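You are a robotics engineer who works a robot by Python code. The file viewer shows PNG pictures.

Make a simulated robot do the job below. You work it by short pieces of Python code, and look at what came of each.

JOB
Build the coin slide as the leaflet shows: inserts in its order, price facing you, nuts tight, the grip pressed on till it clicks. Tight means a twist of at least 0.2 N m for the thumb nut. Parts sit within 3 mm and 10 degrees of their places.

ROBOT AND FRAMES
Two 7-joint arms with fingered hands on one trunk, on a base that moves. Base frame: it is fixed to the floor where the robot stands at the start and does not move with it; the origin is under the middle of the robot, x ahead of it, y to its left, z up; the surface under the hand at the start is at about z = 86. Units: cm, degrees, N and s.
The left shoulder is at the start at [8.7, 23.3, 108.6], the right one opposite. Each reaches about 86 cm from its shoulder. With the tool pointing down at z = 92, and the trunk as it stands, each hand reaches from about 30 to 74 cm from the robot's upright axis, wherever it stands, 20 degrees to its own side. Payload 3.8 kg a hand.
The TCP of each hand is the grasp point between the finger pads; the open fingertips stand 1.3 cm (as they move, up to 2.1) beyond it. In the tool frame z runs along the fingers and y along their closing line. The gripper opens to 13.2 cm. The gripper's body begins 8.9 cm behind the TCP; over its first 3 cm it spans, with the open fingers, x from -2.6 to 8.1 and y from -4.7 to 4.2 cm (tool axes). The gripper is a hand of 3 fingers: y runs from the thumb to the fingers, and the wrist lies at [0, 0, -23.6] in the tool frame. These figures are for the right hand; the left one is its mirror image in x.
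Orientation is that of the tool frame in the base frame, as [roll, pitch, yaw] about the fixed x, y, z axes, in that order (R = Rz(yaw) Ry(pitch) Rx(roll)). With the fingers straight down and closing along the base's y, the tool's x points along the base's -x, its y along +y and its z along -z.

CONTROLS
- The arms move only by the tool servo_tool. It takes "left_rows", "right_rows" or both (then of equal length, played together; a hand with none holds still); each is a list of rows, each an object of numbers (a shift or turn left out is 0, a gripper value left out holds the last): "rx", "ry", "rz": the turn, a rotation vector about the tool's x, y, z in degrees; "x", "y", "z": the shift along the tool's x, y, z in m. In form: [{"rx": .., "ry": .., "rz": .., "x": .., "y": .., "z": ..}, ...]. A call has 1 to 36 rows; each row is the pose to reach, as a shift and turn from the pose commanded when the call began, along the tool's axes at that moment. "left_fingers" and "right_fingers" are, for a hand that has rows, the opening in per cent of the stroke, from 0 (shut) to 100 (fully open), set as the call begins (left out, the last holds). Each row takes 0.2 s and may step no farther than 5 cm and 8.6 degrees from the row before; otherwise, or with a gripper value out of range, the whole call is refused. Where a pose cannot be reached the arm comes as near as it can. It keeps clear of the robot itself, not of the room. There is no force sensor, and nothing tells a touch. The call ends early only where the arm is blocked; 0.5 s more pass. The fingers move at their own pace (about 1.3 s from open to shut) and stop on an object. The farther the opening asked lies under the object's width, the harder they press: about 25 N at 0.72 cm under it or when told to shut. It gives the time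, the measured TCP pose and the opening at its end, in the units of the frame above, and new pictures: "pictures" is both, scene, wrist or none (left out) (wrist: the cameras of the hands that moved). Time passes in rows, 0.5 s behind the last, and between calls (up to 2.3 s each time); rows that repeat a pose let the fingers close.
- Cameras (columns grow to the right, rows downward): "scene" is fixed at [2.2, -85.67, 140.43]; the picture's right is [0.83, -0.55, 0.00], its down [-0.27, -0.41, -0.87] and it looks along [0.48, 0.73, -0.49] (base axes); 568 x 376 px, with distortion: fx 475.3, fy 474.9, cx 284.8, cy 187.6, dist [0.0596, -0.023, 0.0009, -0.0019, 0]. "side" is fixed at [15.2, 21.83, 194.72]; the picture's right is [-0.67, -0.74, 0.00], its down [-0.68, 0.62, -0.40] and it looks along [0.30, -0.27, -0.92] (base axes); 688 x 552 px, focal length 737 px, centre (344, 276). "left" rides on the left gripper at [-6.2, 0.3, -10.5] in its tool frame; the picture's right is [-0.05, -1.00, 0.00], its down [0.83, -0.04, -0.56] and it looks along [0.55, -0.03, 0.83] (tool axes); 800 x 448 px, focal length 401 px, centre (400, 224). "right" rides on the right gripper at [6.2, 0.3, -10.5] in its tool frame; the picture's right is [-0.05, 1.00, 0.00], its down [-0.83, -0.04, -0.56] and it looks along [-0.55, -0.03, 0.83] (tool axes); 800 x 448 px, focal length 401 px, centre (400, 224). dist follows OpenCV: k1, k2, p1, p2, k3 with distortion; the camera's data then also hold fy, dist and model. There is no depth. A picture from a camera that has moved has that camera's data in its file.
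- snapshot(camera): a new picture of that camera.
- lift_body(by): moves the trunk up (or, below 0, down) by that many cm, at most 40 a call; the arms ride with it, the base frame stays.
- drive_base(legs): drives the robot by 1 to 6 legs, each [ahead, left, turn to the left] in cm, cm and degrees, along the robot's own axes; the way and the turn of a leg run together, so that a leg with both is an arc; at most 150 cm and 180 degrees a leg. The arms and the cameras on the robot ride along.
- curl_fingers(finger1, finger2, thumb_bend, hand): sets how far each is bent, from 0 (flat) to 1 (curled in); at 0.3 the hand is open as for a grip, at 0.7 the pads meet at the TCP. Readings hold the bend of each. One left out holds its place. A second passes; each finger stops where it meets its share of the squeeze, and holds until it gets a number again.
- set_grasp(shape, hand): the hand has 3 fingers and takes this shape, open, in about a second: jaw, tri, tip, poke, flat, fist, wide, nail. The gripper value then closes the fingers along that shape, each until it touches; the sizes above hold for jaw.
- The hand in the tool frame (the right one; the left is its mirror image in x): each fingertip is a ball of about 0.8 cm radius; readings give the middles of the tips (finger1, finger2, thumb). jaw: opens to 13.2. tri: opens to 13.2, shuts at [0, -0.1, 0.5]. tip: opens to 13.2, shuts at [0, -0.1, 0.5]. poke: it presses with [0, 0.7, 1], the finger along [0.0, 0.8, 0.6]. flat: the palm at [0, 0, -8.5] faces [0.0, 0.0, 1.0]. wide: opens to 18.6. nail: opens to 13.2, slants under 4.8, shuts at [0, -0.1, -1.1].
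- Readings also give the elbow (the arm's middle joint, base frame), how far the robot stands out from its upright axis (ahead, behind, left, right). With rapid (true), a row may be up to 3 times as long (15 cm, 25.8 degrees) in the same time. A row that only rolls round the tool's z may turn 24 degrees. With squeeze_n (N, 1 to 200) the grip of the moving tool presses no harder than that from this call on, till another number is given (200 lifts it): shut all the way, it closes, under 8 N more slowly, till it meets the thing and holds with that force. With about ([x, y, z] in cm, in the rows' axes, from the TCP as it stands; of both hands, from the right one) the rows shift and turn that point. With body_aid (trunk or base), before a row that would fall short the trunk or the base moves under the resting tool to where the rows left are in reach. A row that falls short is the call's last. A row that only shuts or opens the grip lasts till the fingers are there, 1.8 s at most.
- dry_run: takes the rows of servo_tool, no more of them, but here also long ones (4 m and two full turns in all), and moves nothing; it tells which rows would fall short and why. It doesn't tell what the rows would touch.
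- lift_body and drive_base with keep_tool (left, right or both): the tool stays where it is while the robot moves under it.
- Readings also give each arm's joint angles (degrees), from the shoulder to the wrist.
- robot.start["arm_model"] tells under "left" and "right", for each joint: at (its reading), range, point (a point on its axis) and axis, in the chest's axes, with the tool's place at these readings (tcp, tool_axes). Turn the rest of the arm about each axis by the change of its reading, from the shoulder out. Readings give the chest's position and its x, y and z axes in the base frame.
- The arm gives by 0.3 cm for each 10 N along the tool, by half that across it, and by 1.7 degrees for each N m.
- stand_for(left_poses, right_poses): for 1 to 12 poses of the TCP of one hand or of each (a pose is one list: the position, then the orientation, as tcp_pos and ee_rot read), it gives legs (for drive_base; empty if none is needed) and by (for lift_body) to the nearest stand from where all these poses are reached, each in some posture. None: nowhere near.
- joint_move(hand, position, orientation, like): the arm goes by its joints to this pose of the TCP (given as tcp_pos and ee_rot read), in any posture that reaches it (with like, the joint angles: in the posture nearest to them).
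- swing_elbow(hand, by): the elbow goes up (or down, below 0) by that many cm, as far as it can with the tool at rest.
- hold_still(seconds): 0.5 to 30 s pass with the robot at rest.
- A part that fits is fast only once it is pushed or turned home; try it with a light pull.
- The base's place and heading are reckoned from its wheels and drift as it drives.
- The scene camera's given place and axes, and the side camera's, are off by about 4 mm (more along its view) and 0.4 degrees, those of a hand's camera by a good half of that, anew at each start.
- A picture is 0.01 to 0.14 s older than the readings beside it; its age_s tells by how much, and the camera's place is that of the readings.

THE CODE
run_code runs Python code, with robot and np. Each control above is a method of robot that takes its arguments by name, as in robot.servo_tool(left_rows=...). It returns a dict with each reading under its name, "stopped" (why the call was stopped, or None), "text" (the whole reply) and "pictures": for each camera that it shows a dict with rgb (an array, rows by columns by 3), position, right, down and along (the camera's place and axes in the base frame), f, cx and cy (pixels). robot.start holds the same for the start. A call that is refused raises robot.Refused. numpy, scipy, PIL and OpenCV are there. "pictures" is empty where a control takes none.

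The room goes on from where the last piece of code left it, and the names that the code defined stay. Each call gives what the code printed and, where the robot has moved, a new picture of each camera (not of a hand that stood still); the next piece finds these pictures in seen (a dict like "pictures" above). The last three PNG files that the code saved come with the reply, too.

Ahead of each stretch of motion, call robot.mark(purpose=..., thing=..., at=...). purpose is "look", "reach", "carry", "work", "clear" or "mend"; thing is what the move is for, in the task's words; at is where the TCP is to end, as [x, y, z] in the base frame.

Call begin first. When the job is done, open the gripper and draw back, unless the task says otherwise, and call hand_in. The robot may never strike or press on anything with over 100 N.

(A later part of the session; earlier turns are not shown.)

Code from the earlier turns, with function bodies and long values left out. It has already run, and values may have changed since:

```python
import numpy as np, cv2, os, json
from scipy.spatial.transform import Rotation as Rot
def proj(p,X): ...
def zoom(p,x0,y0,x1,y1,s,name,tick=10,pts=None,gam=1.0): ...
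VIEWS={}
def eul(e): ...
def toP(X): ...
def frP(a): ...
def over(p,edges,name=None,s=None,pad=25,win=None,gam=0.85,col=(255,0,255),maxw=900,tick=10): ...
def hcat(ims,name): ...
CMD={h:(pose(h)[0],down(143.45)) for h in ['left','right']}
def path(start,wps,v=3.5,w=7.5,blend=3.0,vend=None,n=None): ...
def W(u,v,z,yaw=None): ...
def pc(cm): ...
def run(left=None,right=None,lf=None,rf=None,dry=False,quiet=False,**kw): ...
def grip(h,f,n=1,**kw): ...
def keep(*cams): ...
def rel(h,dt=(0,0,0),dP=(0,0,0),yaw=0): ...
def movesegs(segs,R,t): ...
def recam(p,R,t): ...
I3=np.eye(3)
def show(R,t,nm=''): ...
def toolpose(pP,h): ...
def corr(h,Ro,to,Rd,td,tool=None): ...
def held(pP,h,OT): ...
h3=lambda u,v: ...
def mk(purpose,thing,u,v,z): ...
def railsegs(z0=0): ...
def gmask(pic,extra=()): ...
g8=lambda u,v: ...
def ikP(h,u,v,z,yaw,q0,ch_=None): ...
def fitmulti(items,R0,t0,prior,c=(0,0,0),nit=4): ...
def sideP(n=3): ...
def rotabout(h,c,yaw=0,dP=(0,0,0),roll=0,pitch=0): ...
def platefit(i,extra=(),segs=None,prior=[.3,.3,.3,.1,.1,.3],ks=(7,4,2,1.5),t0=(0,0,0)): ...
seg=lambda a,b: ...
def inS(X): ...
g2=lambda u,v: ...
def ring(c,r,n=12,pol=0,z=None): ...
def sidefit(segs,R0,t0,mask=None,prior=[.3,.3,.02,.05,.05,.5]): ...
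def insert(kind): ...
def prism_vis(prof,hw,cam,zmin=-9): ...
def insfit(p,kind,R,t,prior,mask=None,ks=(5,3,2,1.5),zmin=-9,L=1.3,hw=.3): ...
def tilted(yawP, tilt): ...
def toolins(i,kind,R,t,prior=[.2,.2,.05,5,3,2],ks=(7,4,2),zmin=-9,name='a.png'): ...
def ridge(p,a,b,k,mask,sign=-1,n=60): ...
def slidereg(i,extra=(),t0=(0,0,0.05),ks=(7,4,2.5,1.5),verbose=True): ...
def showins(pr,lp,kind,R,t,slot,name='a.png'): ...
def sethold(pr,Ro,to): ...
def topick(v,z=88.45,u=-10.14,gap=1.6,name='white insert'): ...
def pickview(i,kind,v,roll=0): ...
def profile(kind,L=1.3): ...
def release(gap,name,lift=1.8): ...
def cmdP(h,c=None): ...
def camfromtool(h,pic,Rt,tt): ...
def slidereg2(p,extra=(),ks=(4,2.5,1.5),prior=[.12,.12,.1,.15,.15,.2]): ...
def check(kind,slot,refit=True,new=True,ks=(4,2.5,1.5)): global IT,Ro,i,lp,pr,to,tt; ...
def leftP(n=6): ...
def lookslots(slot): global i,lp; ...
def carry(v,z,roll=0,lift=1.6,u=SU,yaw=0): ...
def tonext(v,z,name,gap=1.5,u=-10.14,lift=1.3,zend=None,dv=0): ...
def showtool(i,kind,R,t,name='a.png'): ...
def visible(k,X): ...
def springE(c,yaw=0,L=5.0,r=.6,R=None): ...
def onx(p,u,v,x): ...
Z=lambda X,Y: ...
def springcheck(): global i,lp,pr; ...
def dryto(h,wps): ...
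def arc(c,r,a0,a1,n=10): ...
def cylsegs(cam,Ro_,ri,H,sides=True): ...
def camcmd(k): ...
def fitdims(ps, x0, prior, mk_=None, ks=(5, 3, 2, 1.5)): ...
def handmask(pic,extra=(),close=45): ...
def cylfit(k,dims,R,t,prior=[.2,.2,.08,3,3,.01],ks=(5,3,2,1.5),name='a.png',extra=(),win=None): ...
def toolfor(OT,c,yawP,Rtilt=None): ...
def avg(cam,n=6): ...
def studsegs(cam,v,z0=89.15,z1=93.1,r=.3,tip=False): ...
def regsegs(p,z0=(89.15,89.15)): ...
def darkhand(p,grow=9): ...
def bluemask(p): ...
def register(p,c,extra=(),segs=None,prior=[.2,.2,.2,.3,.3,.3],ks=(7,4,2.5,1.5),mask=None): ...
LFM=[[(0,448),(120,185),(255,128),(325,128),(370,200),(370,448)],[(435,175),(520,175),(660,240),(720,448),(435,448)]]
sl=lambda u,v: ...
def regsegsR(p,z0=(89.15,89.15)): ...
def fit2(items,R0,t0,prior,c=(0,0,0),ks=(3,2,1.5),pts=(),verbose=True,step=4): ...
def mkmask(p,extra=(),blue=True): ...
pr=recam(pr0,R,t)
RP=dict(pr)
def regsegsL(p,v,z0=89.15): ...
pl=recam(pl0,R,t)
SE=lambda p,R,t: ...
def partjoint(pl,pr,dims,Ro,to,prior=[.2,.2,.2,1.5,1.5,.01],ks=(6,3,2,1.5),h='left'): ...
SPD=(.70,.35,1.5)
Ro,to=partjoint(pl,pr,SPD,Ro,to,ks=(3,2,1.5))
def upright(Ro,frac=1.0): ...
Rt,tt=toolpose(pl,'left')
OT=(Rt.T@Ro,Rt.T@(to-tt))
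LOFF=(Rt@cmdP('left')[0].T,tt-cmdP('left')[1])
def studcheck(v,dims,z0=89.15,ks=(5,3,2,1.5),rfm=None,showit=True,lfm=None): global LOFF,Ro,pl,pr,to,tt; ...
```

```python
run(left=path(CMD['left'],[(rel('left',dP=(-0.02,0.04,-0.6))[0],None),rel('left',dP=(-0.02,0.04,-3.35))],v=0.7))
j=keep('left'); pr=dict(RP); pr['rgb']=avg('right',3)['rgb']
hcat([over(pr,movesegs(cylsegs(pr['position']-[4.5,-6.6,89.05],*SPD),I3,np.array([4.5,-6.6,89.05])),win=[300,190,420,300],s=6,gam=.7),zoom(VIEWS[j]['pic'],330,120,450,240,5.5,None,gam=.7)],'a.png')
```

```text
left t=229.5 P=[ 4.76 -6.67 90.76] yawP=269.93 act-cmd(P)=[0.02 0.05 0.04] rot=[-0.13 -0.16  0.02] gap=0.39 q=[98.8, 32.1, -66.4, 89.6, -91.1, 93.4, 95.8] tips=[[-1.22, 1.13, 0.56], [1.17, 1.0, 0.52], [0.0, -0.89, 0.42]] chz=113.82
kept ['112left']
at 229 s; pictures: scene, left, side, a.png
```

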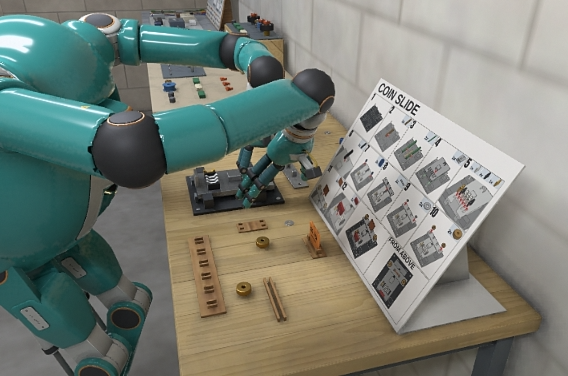

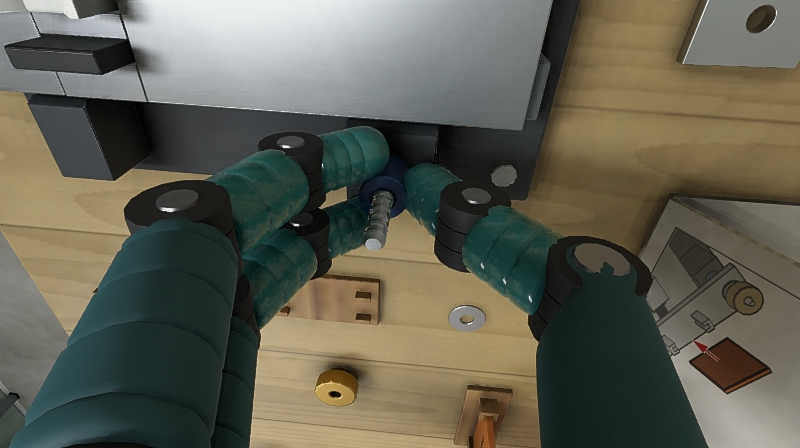

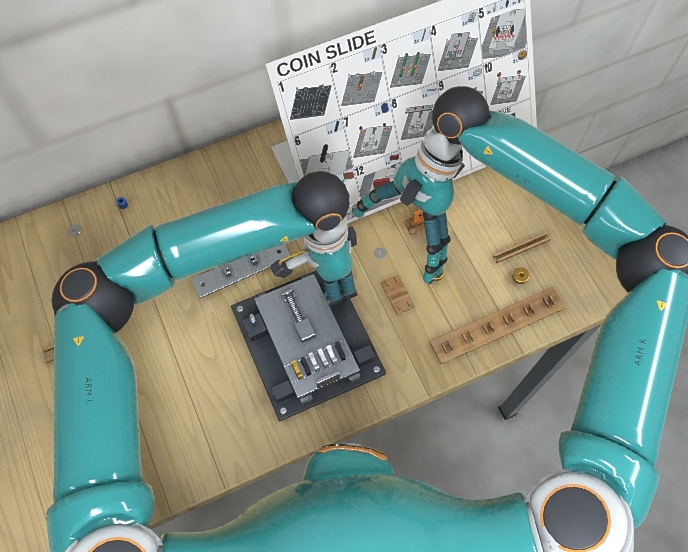

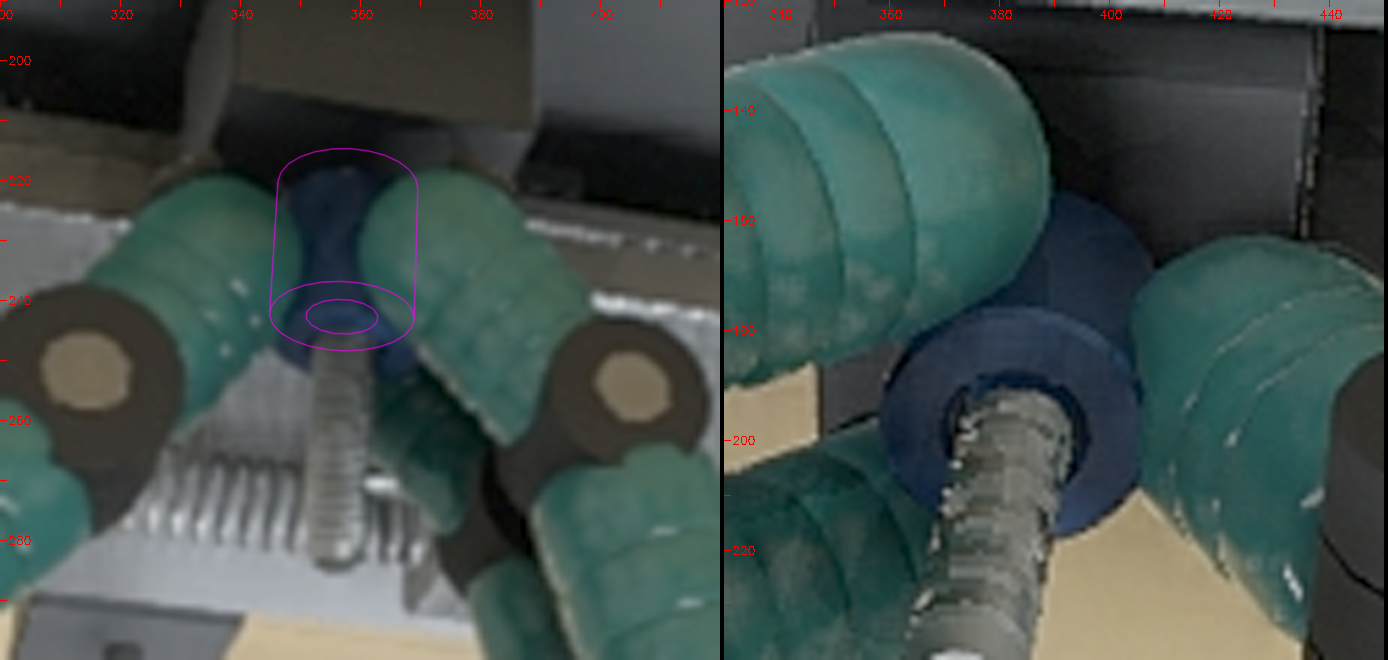

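```python
p=toP(CMD['left'][0]); mk('clear','spacer',p[0],p[1],96)
grip('left',pc(2.3),pictures='none')
mk('reach','spacer',34.42,18.45,87.45)
x=path(CMD['left'],[(frP([p[0],p[1],96.5]),None),(frP([p[0]+6,p[1]+6,97]),None),W(34.3,18.4,94.5,270),W(34.4,18.45,90.0,270)],v=3.5,blend=2.0)
run(left=x)
j=keep('left'); pl=camcmd(j)
x=fitdims([pl],np.array([34.05,18.55,85.95,.70,.35,1.5]),[.5,.5,.1,.005,.005,.01],ks=(9,5,3,2))
over(pl,movesegs(cylsegs(pl['position']-x[:3],*SPD),I3,x[:3]),'a.png',win=[330,100,470,230],s=5,gam=.8)
pr=dict(RP); pr['rgb']=avg('right',3)['rgb']
over(pr,movesegs(cylsegs(pr['position']-[4.5,-6.6,89.05],*SPD),I3,np.array([4.5,-6.6,89.05])),'b.png',win=[290,190,420,360],s=5,gam=.7)
```

```text
left t=230.6 gap=2.31 q=[98.8, 32.1, -66.4, 89.8, -91.1, 93.3, 96.0] tips=[[-1.18, 1.88, 0.49], [1.23, 1.93, 0.47], [-0.05, -2.14, 0.42]] chz=113.82
left t=234.3 P=[34.39 18.54 89.99] yawP=269.84 act-cmd(P)=[-0.01  0.09 -0.01] rot=[-0.16 -0.22  0.16] gap=2.3 q=[97.2, 45.4, -65.8, 37.2, -95.0, 90.9, 30.3] tips=[[-1.21, 1.98, 0.52], [1.26, 2.04, 0.5], [-0.05, -2.14, 0.42]] chz=113.82
kept ['113left']
dims [34.22, 18.669, 86.497, 0.704, 0.354, 1.501]
a.png win [330, 100, 470, 230] s 5
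b.png win [290, 190, 420, 360] s 5
at 234 s; pictures: scene, left, side, a.png, b.png
```

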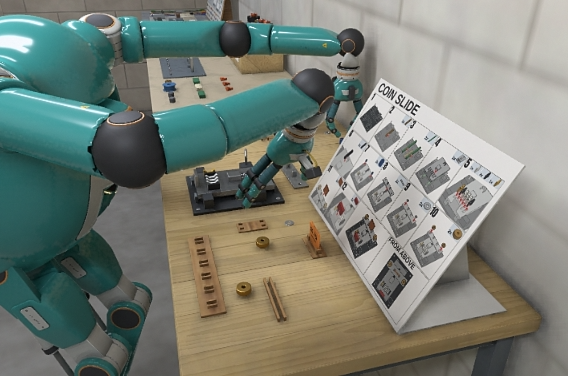

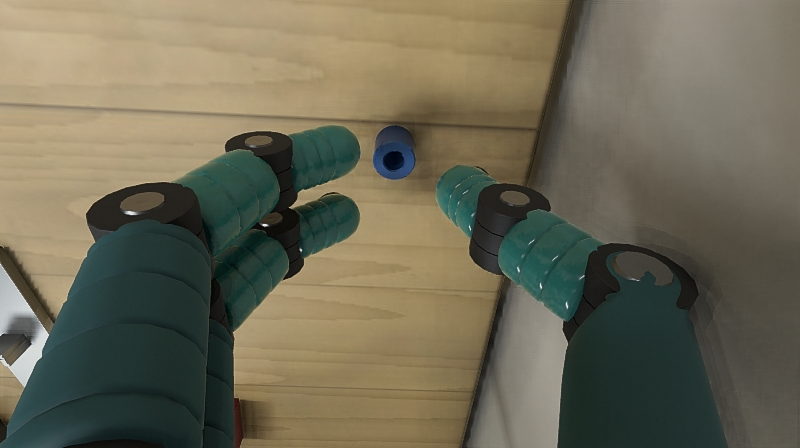

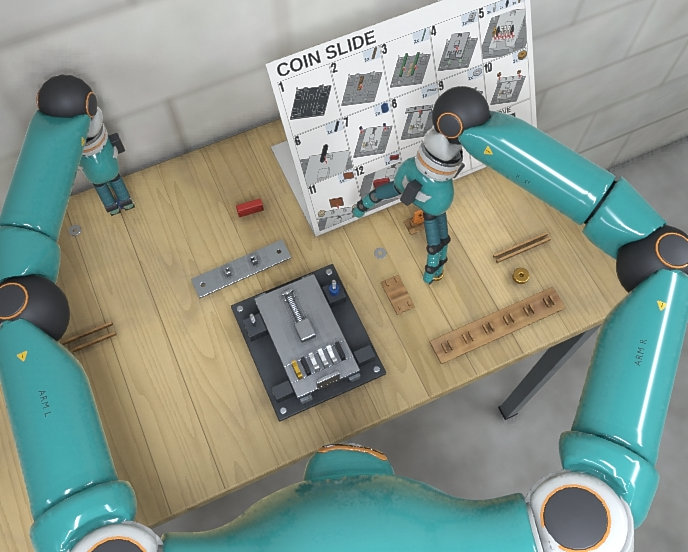

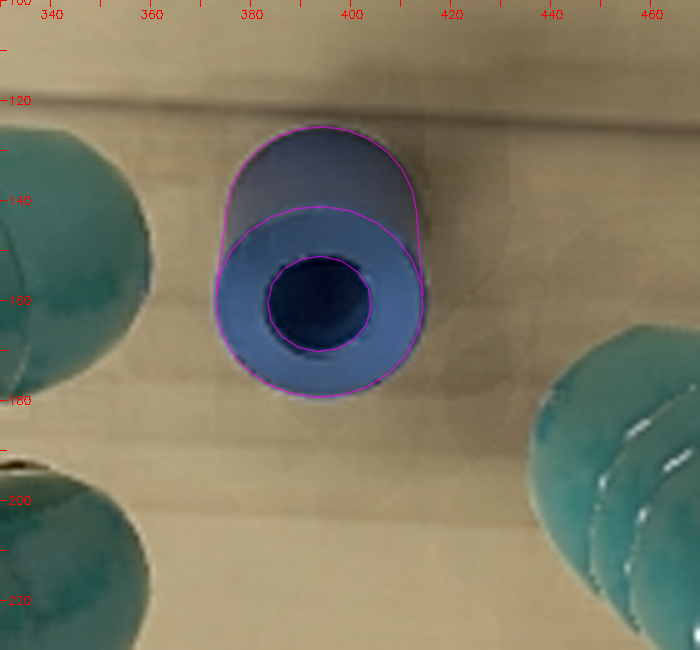

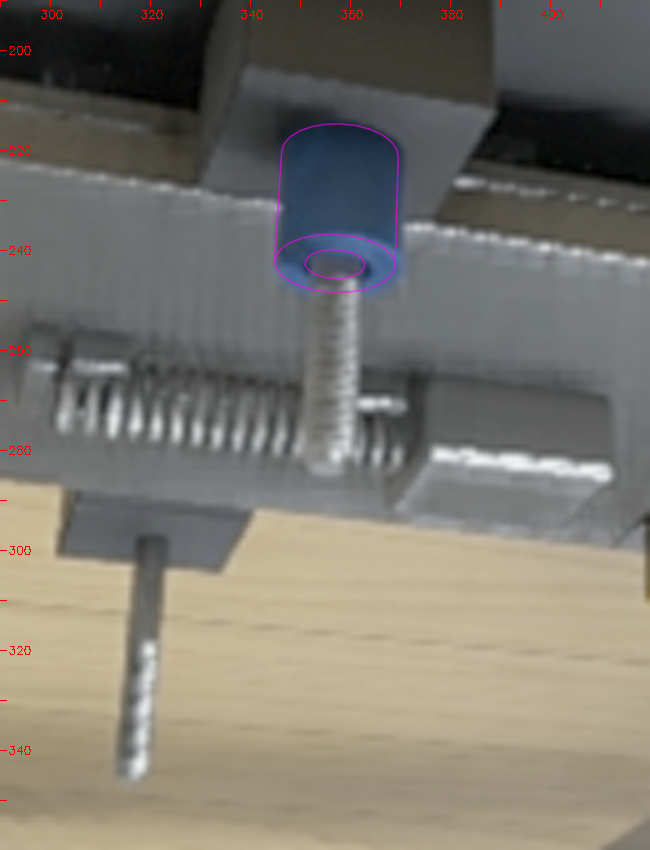

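```python
run(left=path(CMD['left'],[(rel('left',dP=(0.2,0,-0.8))[0],None),rel('left',dP=(0.2,0,-2.52))],v=1.2,blend=.5))
j=keep('left'); OT=cylfit(j,SPD,eul([180,0,0]),np.array([0,0.38,1.35]),prior=[.2,.2,.05,.5,.5,.01],name='b.png')
if abs(OT[1][0])<0.25 and abs(OT[1][1]-.38)<.25:
    grip('left',0,n=1,squeeze_n=8,pictures='none')
    mk('carry','spacer',4.8,6.6,90.7)
    run(left=[rel('left',dP=(0,0,0.4)),rel('left',dP=(0,0,1.2))])
    j=keep('left'); OT=cylfit(j,SPD,eul([182,0,0]),np.array([0,0.38,1.35]),prior=[.2,.2,.05,3,1.5,.01])
```

```text
left t=235.4 P=[34.55 18.42 87.79] yawP=269.79 act-cmd(P)=[-0.05 -0.03  0.31] rot=[ 0.53 -0.13  0.21] gap=2.26 q=[95.5, 44.2, -66.1, 36.3, -95.4, 88.1, 30.0] tips=[[-1.21, 1.98, 0.52], [1.26, 2.04, 0.5], [0.06, -1.93, 0.43]] chz=113.81
kept ['114left']
fit [-0.01  0.01  0.04  0.12  0.61 -0.  ] sd [0.03 0.01 0.05 0.43 0.67 0.01] n 40 med 1.87 
fit [ 0.04 -0.    0.02 -0.05  0.01 -0.  ] sd [0.04 0.01 0.06 0.45 0.49 0.01] n 17 med 0.54 
in tool t [0.01 0.38 1.29] rpy [-179.93   -0.62   -0.  ]
b.png win [340, 134, 431, 241] s 6
left t=237.0 gap=0.59 q=[95.8, 43.4, -66.2, 34.3, -95.3, 88.5, 28.8] tips=[[-1.18, 1.02, 0.47], [1.22, 0.98, 0.48], [0.01, -1.0, 0.3]] chz=113.88
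left t=237.8 P=[34.61 18.44 88.58] yawP=269.80 act-cmd(P)=[ 0.01 -0.01 -0.1 ] rot=[-0.12 -0.33  0.2 ] gap=0.53 q=[96.6, 43.9, -66.1, 35.0, -95.1, 89.5, 29.3] tips=[[-1.18, 1.02, 0.47], [1.22, 0.98, 0.48], [0.03, -1.02, 0.43]] chz=113.88
kept ['115left']
fit [-0.14  0.03  0.11  1.91  0.02  0.  ] sd [0.04 0.01 0.08 0.99 0.8  0.01] n 33 med 0.39 
fit [-0.08  0.02  0.14 -0.61 -0.63  0.  ] sd [0.06 0.01 0.11 1.1  0.99 0.01] n 28 med 0.25 
in tool t [-0.2   0.31  1.1 ] rpy [-176.7     0.62    0.04]
a.png win [339, 130, 433, 238] s 6
at 238 s; pictures: scene, left, side, b.png, a.png
```

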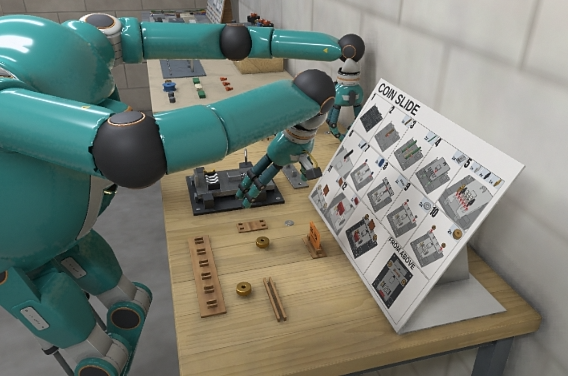

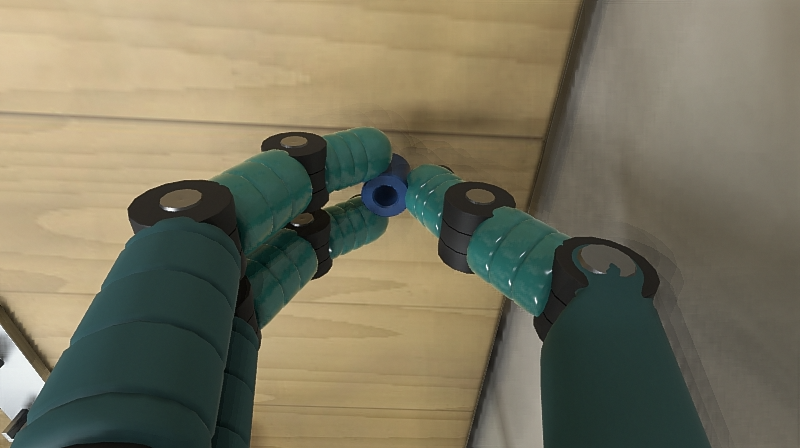

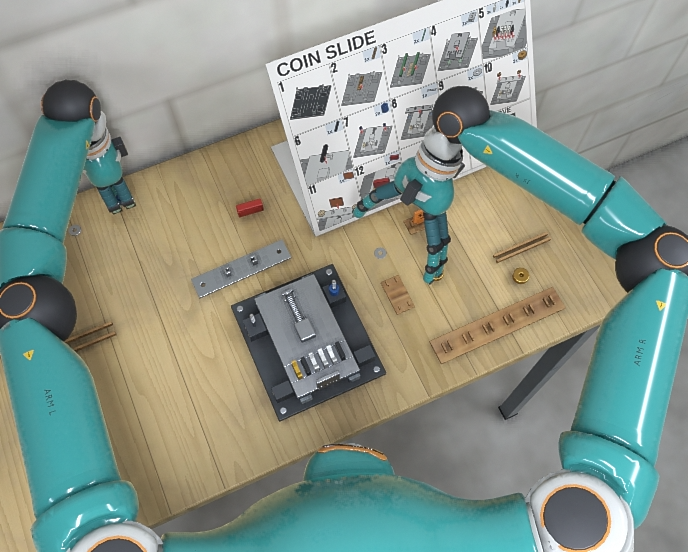

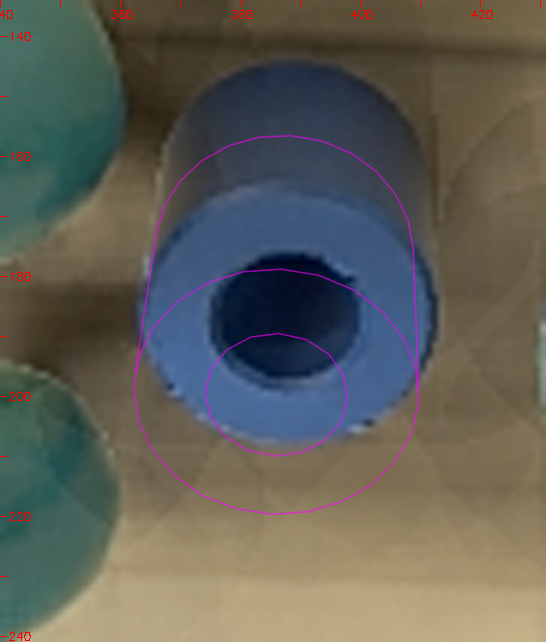

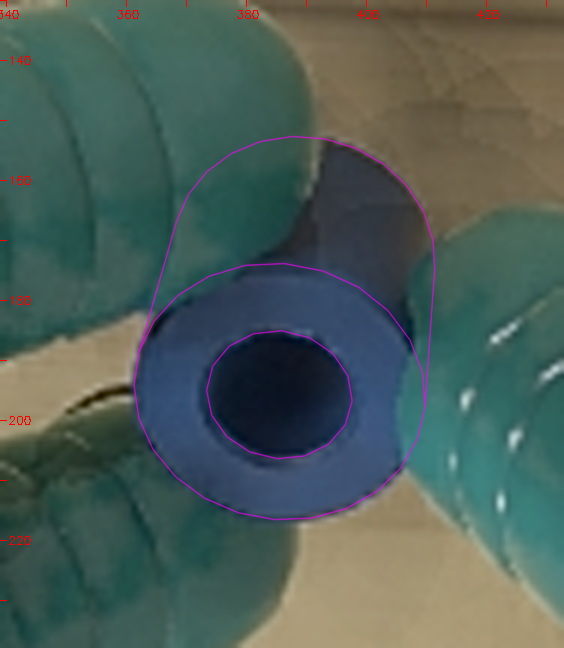

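```python
OT=(eul([-176.5,-0.8,0]),np.array([-0.06,0.32,1.36]))
tg=toolfor(OT,np.array([4.5,6.6,93.65])-[0.17,0.08,-0.1],270); p=toP(CMD['left'][0]); g=toP(tg[0]); print(g)
x=path(CMD['left'],[(frP([p[0]-1.5,p[1],93]),None),(frP([p[0]-8,p[1]-2,96.5]),None),(frP([g[0],g[1],97.0]),tg[1]),tg],v=3.5,blend=2.5)
run(left=x)
LOFF=(I3,np.array([0.17,0.08,-0.1]))
pl=camfromtool('left',avg('left',3),cmdP('left')[0],cmdP('left')[1]+LOFF[1]); pr=dict(RP); pr['rgb']=avg('right',5)['rgb']
Rt,tt=toolpose(pl,'left'); Ro,to=Rt@OT[0],Rt@OT[1]+tt
over(pl,regsegsL(pl,6.6)+SE(pl,Ro,to),'a.png',win=[200,40,600,330],s=3,gam=.7)
over(pr,regsegsR(pr)+SE(pr,Ro,to),'b.png',win=[270,270,380,400],s=7,gam=.7)
```

```text
[ 4.73  6.48 95.09]
left t=240.9 P=[ 4.57  6.4  95.29] yawP=269.89 act-cmd(P)=[-0.16 -0.08  0.2 ] rot=[ 0.03 -0.1   0.13] gap=0.52 q=[95.2, 54.9, -60.4, 113.1, -83.9, 96.8, 97.4] tips=[[-1.18, 1.02, 0.47], [1.22, 0.98, 0.48], [0.03, -1.02, 0.43]] chz=113.88
a.png win [200, 40, 600, 330] s 3
b.png win [270, 270, 380, 400] s 7
at 241 s; pictures: scene, left, side, a.png, b.png
```

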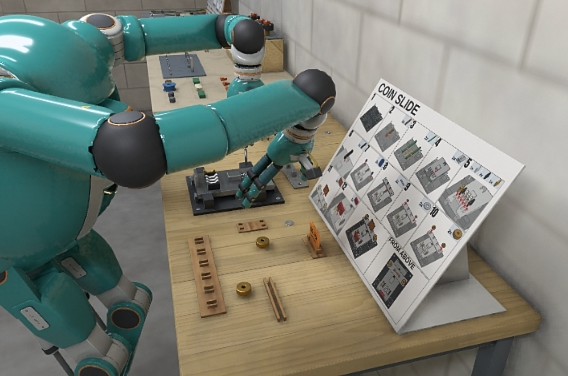

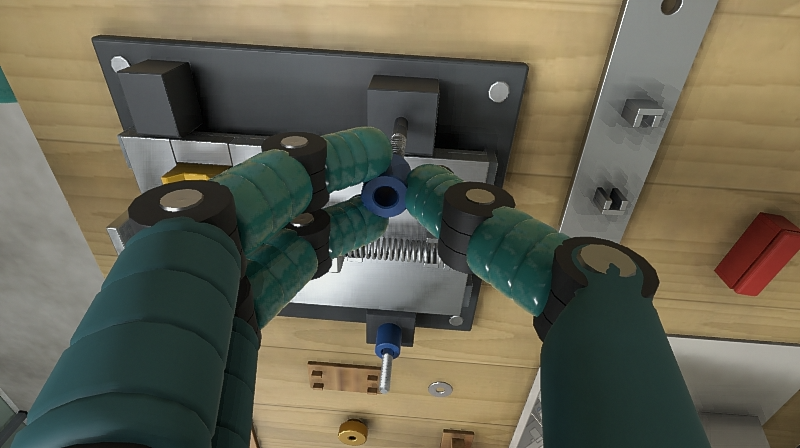

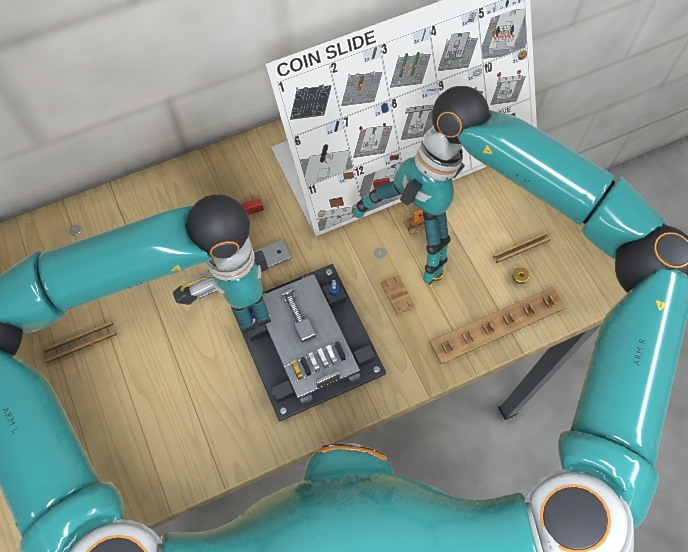

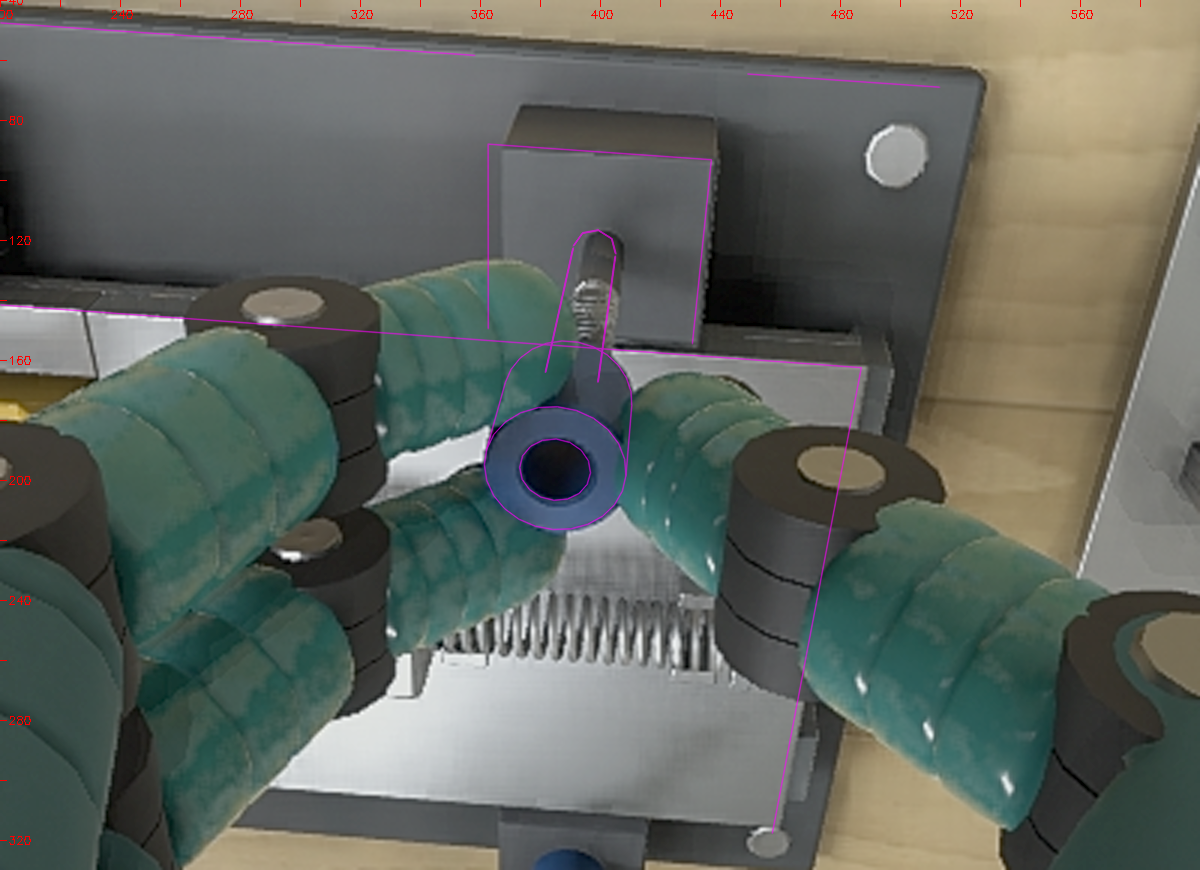

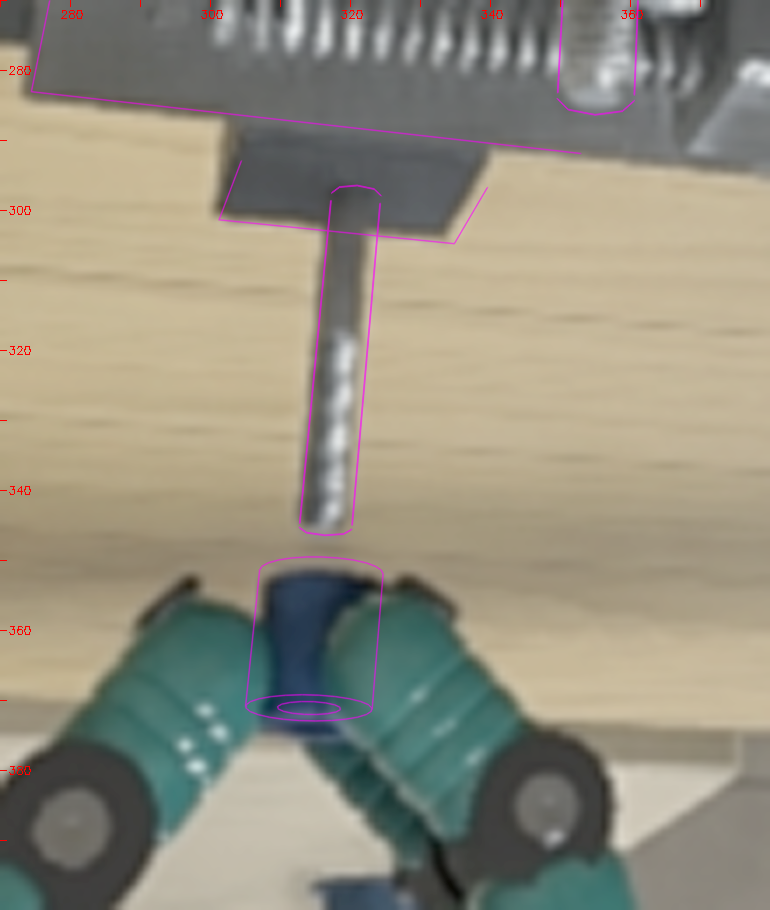

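```python
def regsegsR2(p,v,z0=89.15,z1=92.9):
    s=np.sign(v); S=[seg(sl(8.5,5*s),sl(2,5*s)),seg((6,s*6.2,89.05),(6,s*7.97,89.05)),seg((6,s*7.97,89.05),(3,s*7.97,89.05)),seg((3,s*7.97,89.05),(3,s*6.2,89.05))]
    return S+studsegs(p['position'],v,z0,z1)*2
def studcheck(v,dims,z0=89.15,ks=(5,3,2,1.5),lfm=None,zr=92.6):
    global pl,pr,Ro,to,tt,LOFF,OT
    Rc,tc=cmdP('left'); pl0=camfromtool('left',avg('left',3),LOFF[0]@Rc,tc+LOFF[1])
    R,t=fit2([(pl0,regsegsL(pl0,v,z0),mkmask(pl0,lfm or LFM),1.0)],I3,np.zeros(3),[.12,.12,.1,.15,.15,.15],c=(4.5,v,91),ks=ks); pl=recam(pl0,R,t)
    pr0=dict(RP); pr0['rgb']=avg('right',6)['rgb']; s=1 if v<0 else .7
    R,t=fit2([(pr0,regsegsR2(pr0,v,z0,zr),mkmask(pr0),1.0)],I3,np.zeros(3),[.06,.03,.04,.03,.03,.03],c=(4.5,v,91),ks=(2.5,1.5),step=3); pr=recam(pr0,R,t)
    Rt,tt=toolpose(pl,'left'); Ro,to=partjoint(pl,pr,dims,Rt@OT[0],Rt@OT[1]+tt,prior=[.15,.15,.15,1,1,.01],ks=(4,2,1.5)); LOFF=(Rt@Rc.T,tt-tc); print('tool-cmd',LOFF[1]); OT=(Rt.T@Ro,Rt.T@(to-tt)); show(*OT,'in tool')
    E=lambda p:movesegs(cylsegs(Ro.T@(p['position']-to),*dims),Ro,to); c=proj(pr,to)[0].astype(int); w=int(40*s)
    hcat([over(pr,studsegs(pr['position'],v,tip=True)+E(pr),win=[c[0]-w,c[1]-w,c[0]+w,c[1]+w+8],s=int(8/s),gam=.7),over(pl,regsegsL(pl,v)+E(pl),win=[340,105,440,230],s=6,gam=.7)],'a.png')
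studcheck(6.6,SPD)
```

```text
fit2 [0.13 0.03 0.02 0.12 0.07 0.1 ] sd [0.01 0.02 0.04 0.14 0.12 0.06] n [161] med 0.30
fit2 [ 0.06  0.01  0.04 -0.   -0.    0.  ] sd [0.01 0.03 0.02 0.03 0.03 0.03] n [80] med 0.44
fit2 [-0.07  0.02  0.12  0.15  0.25  0.  ] sd [0.01 0.01 0.02 0.72 0.69 0.01] n [30, 19] med 0.31
part [ 4.39  6.65 93.75] axis [-0.22 -0.12]
tool-cmd [ 0.03  0.06 -0.12]
in tool t [-0.13  0.3   1.23] rpy [-176.35   -1.05   -0.02]
at 241 s; pictures: a.png
```

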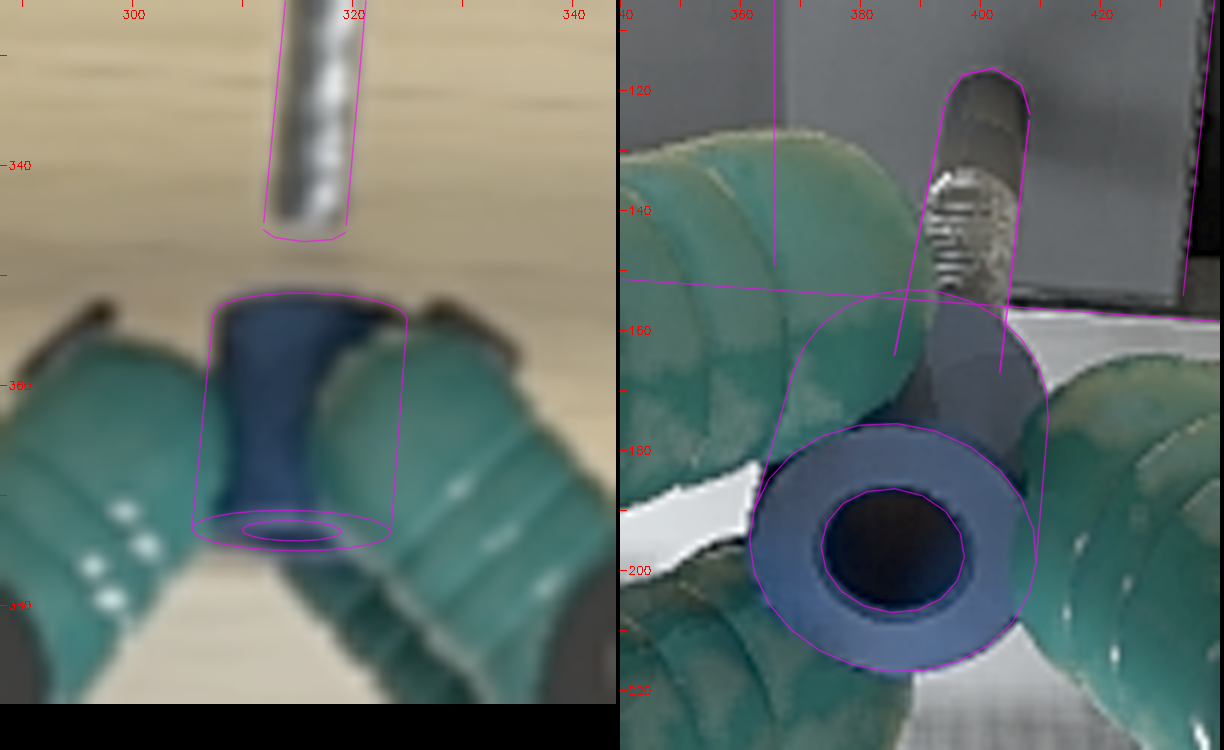

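```python
run(left=[rel('left',dP=(0.11,-0.04,-0.2)),rel('left',dP=(0.11,-0.04,-0.47))])
studcheck(6.6,SPD)
```

```text
left t=241.6 P=[ 4.92  6.52 94.79] yawP=269.89 act-cmd(P)=[0.08 0.08 0.17] rot=[ 0.04 -0.2   0.12] gap=0.52 q=[94.7, 54.8, -60.7, 112.6, -84.6, 96.4, 96.8] tips=[[-1.18, 1.02, 0.47], [1.22, 0.98, 0.48], [0.03, -1.02, 0.43]] chz=113.88
fit2 [-0.2   0.01  0.05  0.09 -0.03  0.01] sd [0.01 0.02 0.04 0.14 0.13 0.06] n [145] med 0.19
fit2 [ 0.06  0.02  0.06 -0.   -0.    0.  ] sd [0.01 0.03 0.02 0.03 0.03 0.03] n [80] med 0.45
fit2 [ 0.02 -0.   -0.03  0.19  0.03 -0.  ] sd [0.01 0.01 0.01 0.72 0.72 0.01] n [31, 21] med 0.37
part [ 4.7   6.59 93.2 ] axis [-0.37 -0.06]
tool-cmd [ 0.24  0.06 -0.18]
in tool t [-0.12  0.3   1.27] rpy [-176.17   -1.07   -0.02]
at 242 s; pictures: scene, left, side, a.png
```

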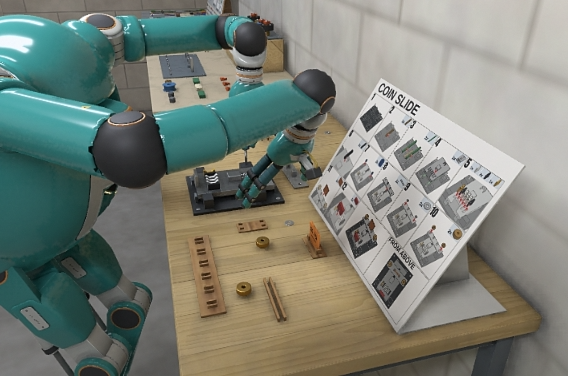

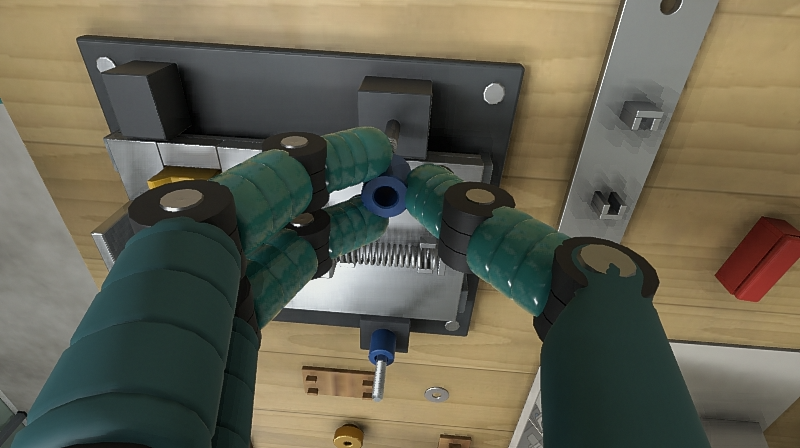

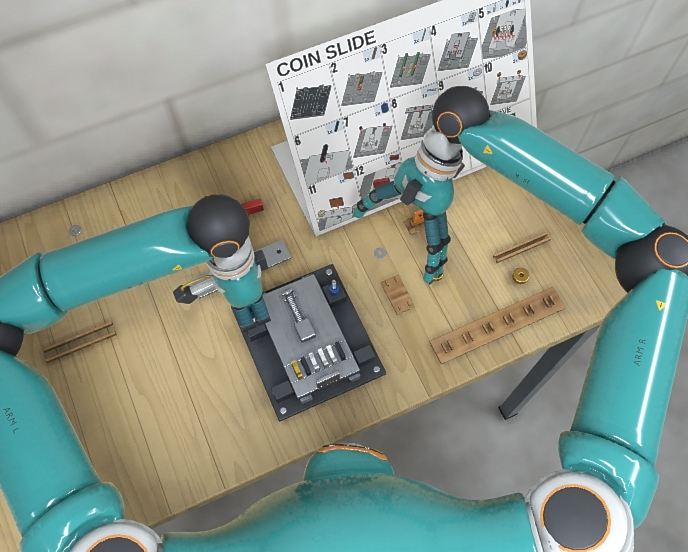

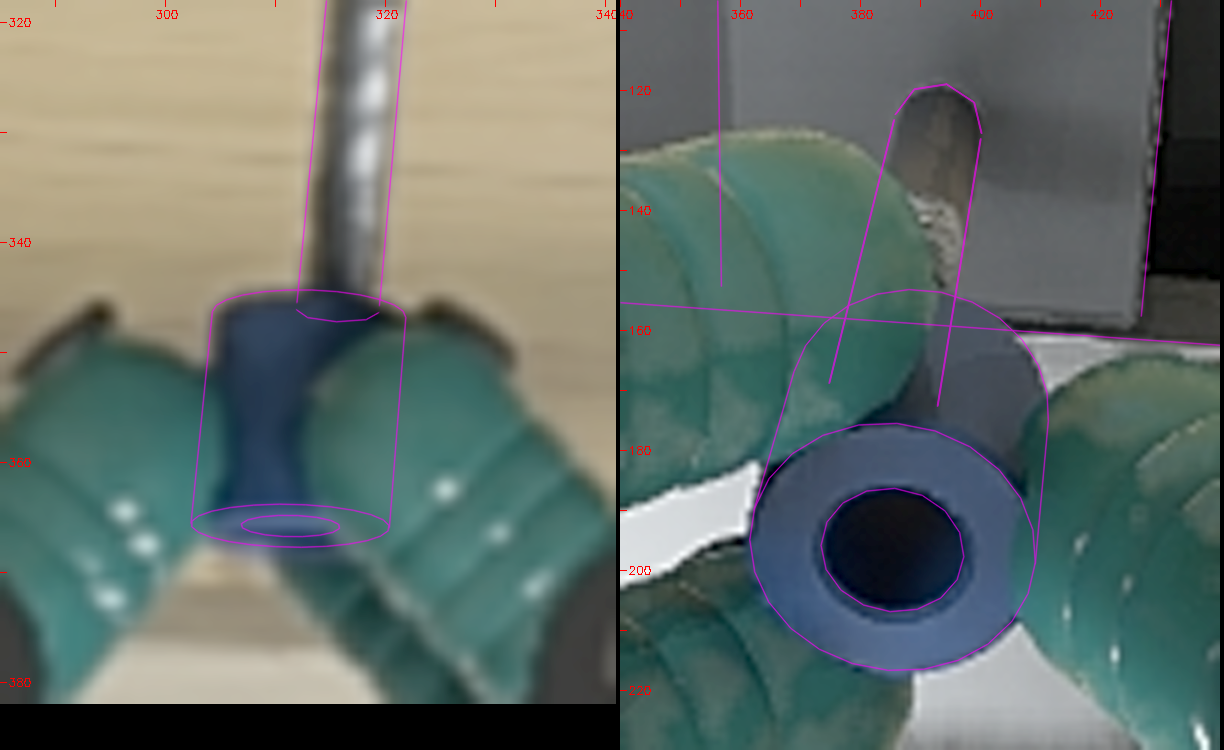

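```python
run(left=[rel('left',dP=(-0.10,0.0,0.02))])
studcheck(6.6,SPD)
```

```text
left t=242.0 P=[ 4.87  6.42 94.75] yawP=269.91 act-cmd(P)=[ 0.13 -0.02  0.11] rot=[ 0.03 -0.08  0.11] gap=0.52 q=[94.7, 54.8, -60.7, 112.8, -84.6, 96.4, 97.0] tips=[[-1.18, 1.02, 0.47], [1.22, 0.98, 0.48], [0.03, -1.02, 0.43]] chz=113.88
fit2 [ 0.01 -0.02  0.02  0.09  0.03  0.03] sd [0.01 0.02 0.04 0.14 0.13 0.06] n [150] med 0.24
fit2 [ 0.07  0.02  0.04 -0.   -0.    0.  ] sd [0.01 0.03 0.02 0.03 0.03 0.03] n [81] med 0.55
fit2 [-0.02  0.    0.03 -0.04  0.23 -0.  ] sd [0.01 0.01 0.02 0.71 0.65 0.01] n [35, 19] med 0.36
part [ 4.6   6.63 93.23] axis [-0.36 -0.2 ]
tool-cmd [ 0.23  0.08 -0.19]
in tool t [-0.14  0.3   1.23] rpy [-176.2    -1.31   -0.03]
at 242 s; pictures: scene, side, a.png
```

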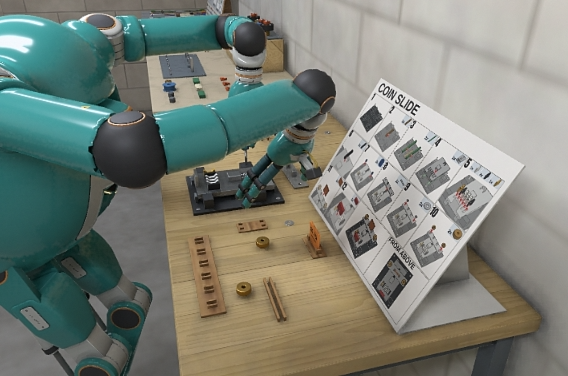

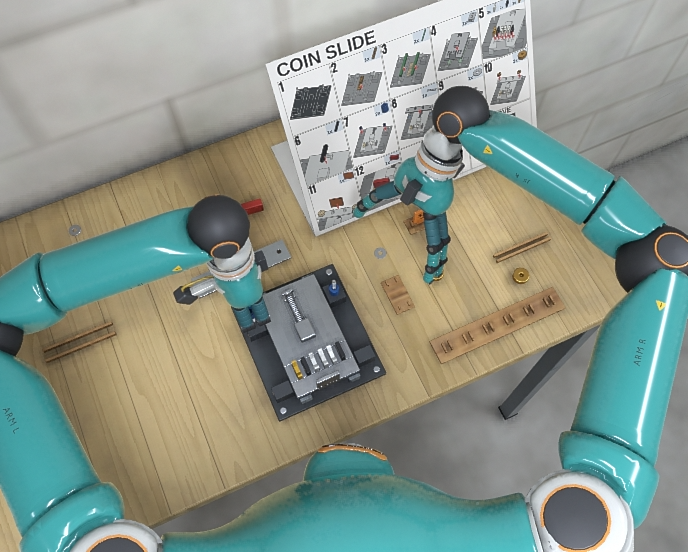

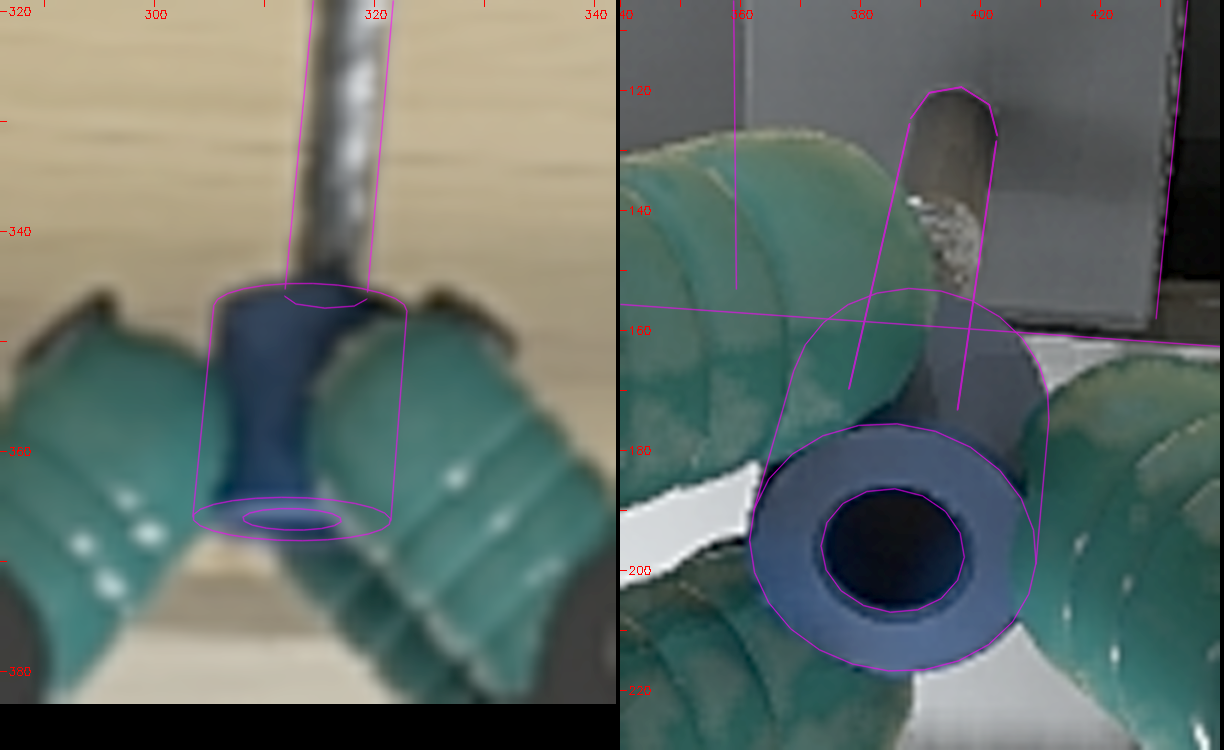

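```python
run(left=[rel('left',dP=(-0.1,-0.02,0)),rel('left',dP=(-0.1,-0.02,-0.12)),rel('left',dP=(-0.1,-0.02,-0.3)),rel('left',dP=(-0.1,-0.02,-0.5))])
studcheck(6.6,SPD,zr=92.2)
```

```text
left t=243.1 P=[ 4.62  6.57 94.28] yawP=269.93 act-cmd(P)=[-0.02  0.15  0.14] rot=[-0.   -0.12  0.09] gap=0.52 q=[94.2, 54.8, -61.0, 113.2, -85.1, 96.0, 97.2] tips=[[-1.18, 1.02, 0.47], [1.22, 0.98, 0.48], [0.03, -1.02, 0.43]] chz=113.88
fit2 [ 0.04 -0.06 -0.02  0.06 -0.01 -0.01] sd [0.01 0.02 0.04 0.14 0.13 0.06] n [143] med 0.20
fit2 [ 0.07  0.02  0.05 -0.   -0.    0.  ] sd [0.01 0.03 0.02 0.03 0.03 0.03] n [74] med 0.48
fit2 [ 0.   -0.   -0.01  0.03  0.05  0.  ] sd [0.01 0.01 0.02 0.74 0.69 0.01] n [33, 19] med 0.30
part [ 4.46  6.67 92.75] axis [-0.38 -0.19]
tool-cmd [ 0.19  0.14 -0.17]
in tool t [-0.14  0.3   1.24] rpy [-176.18   -1.35   -0.04]
at 243 s; pictures: scene, left, side, a.png
```

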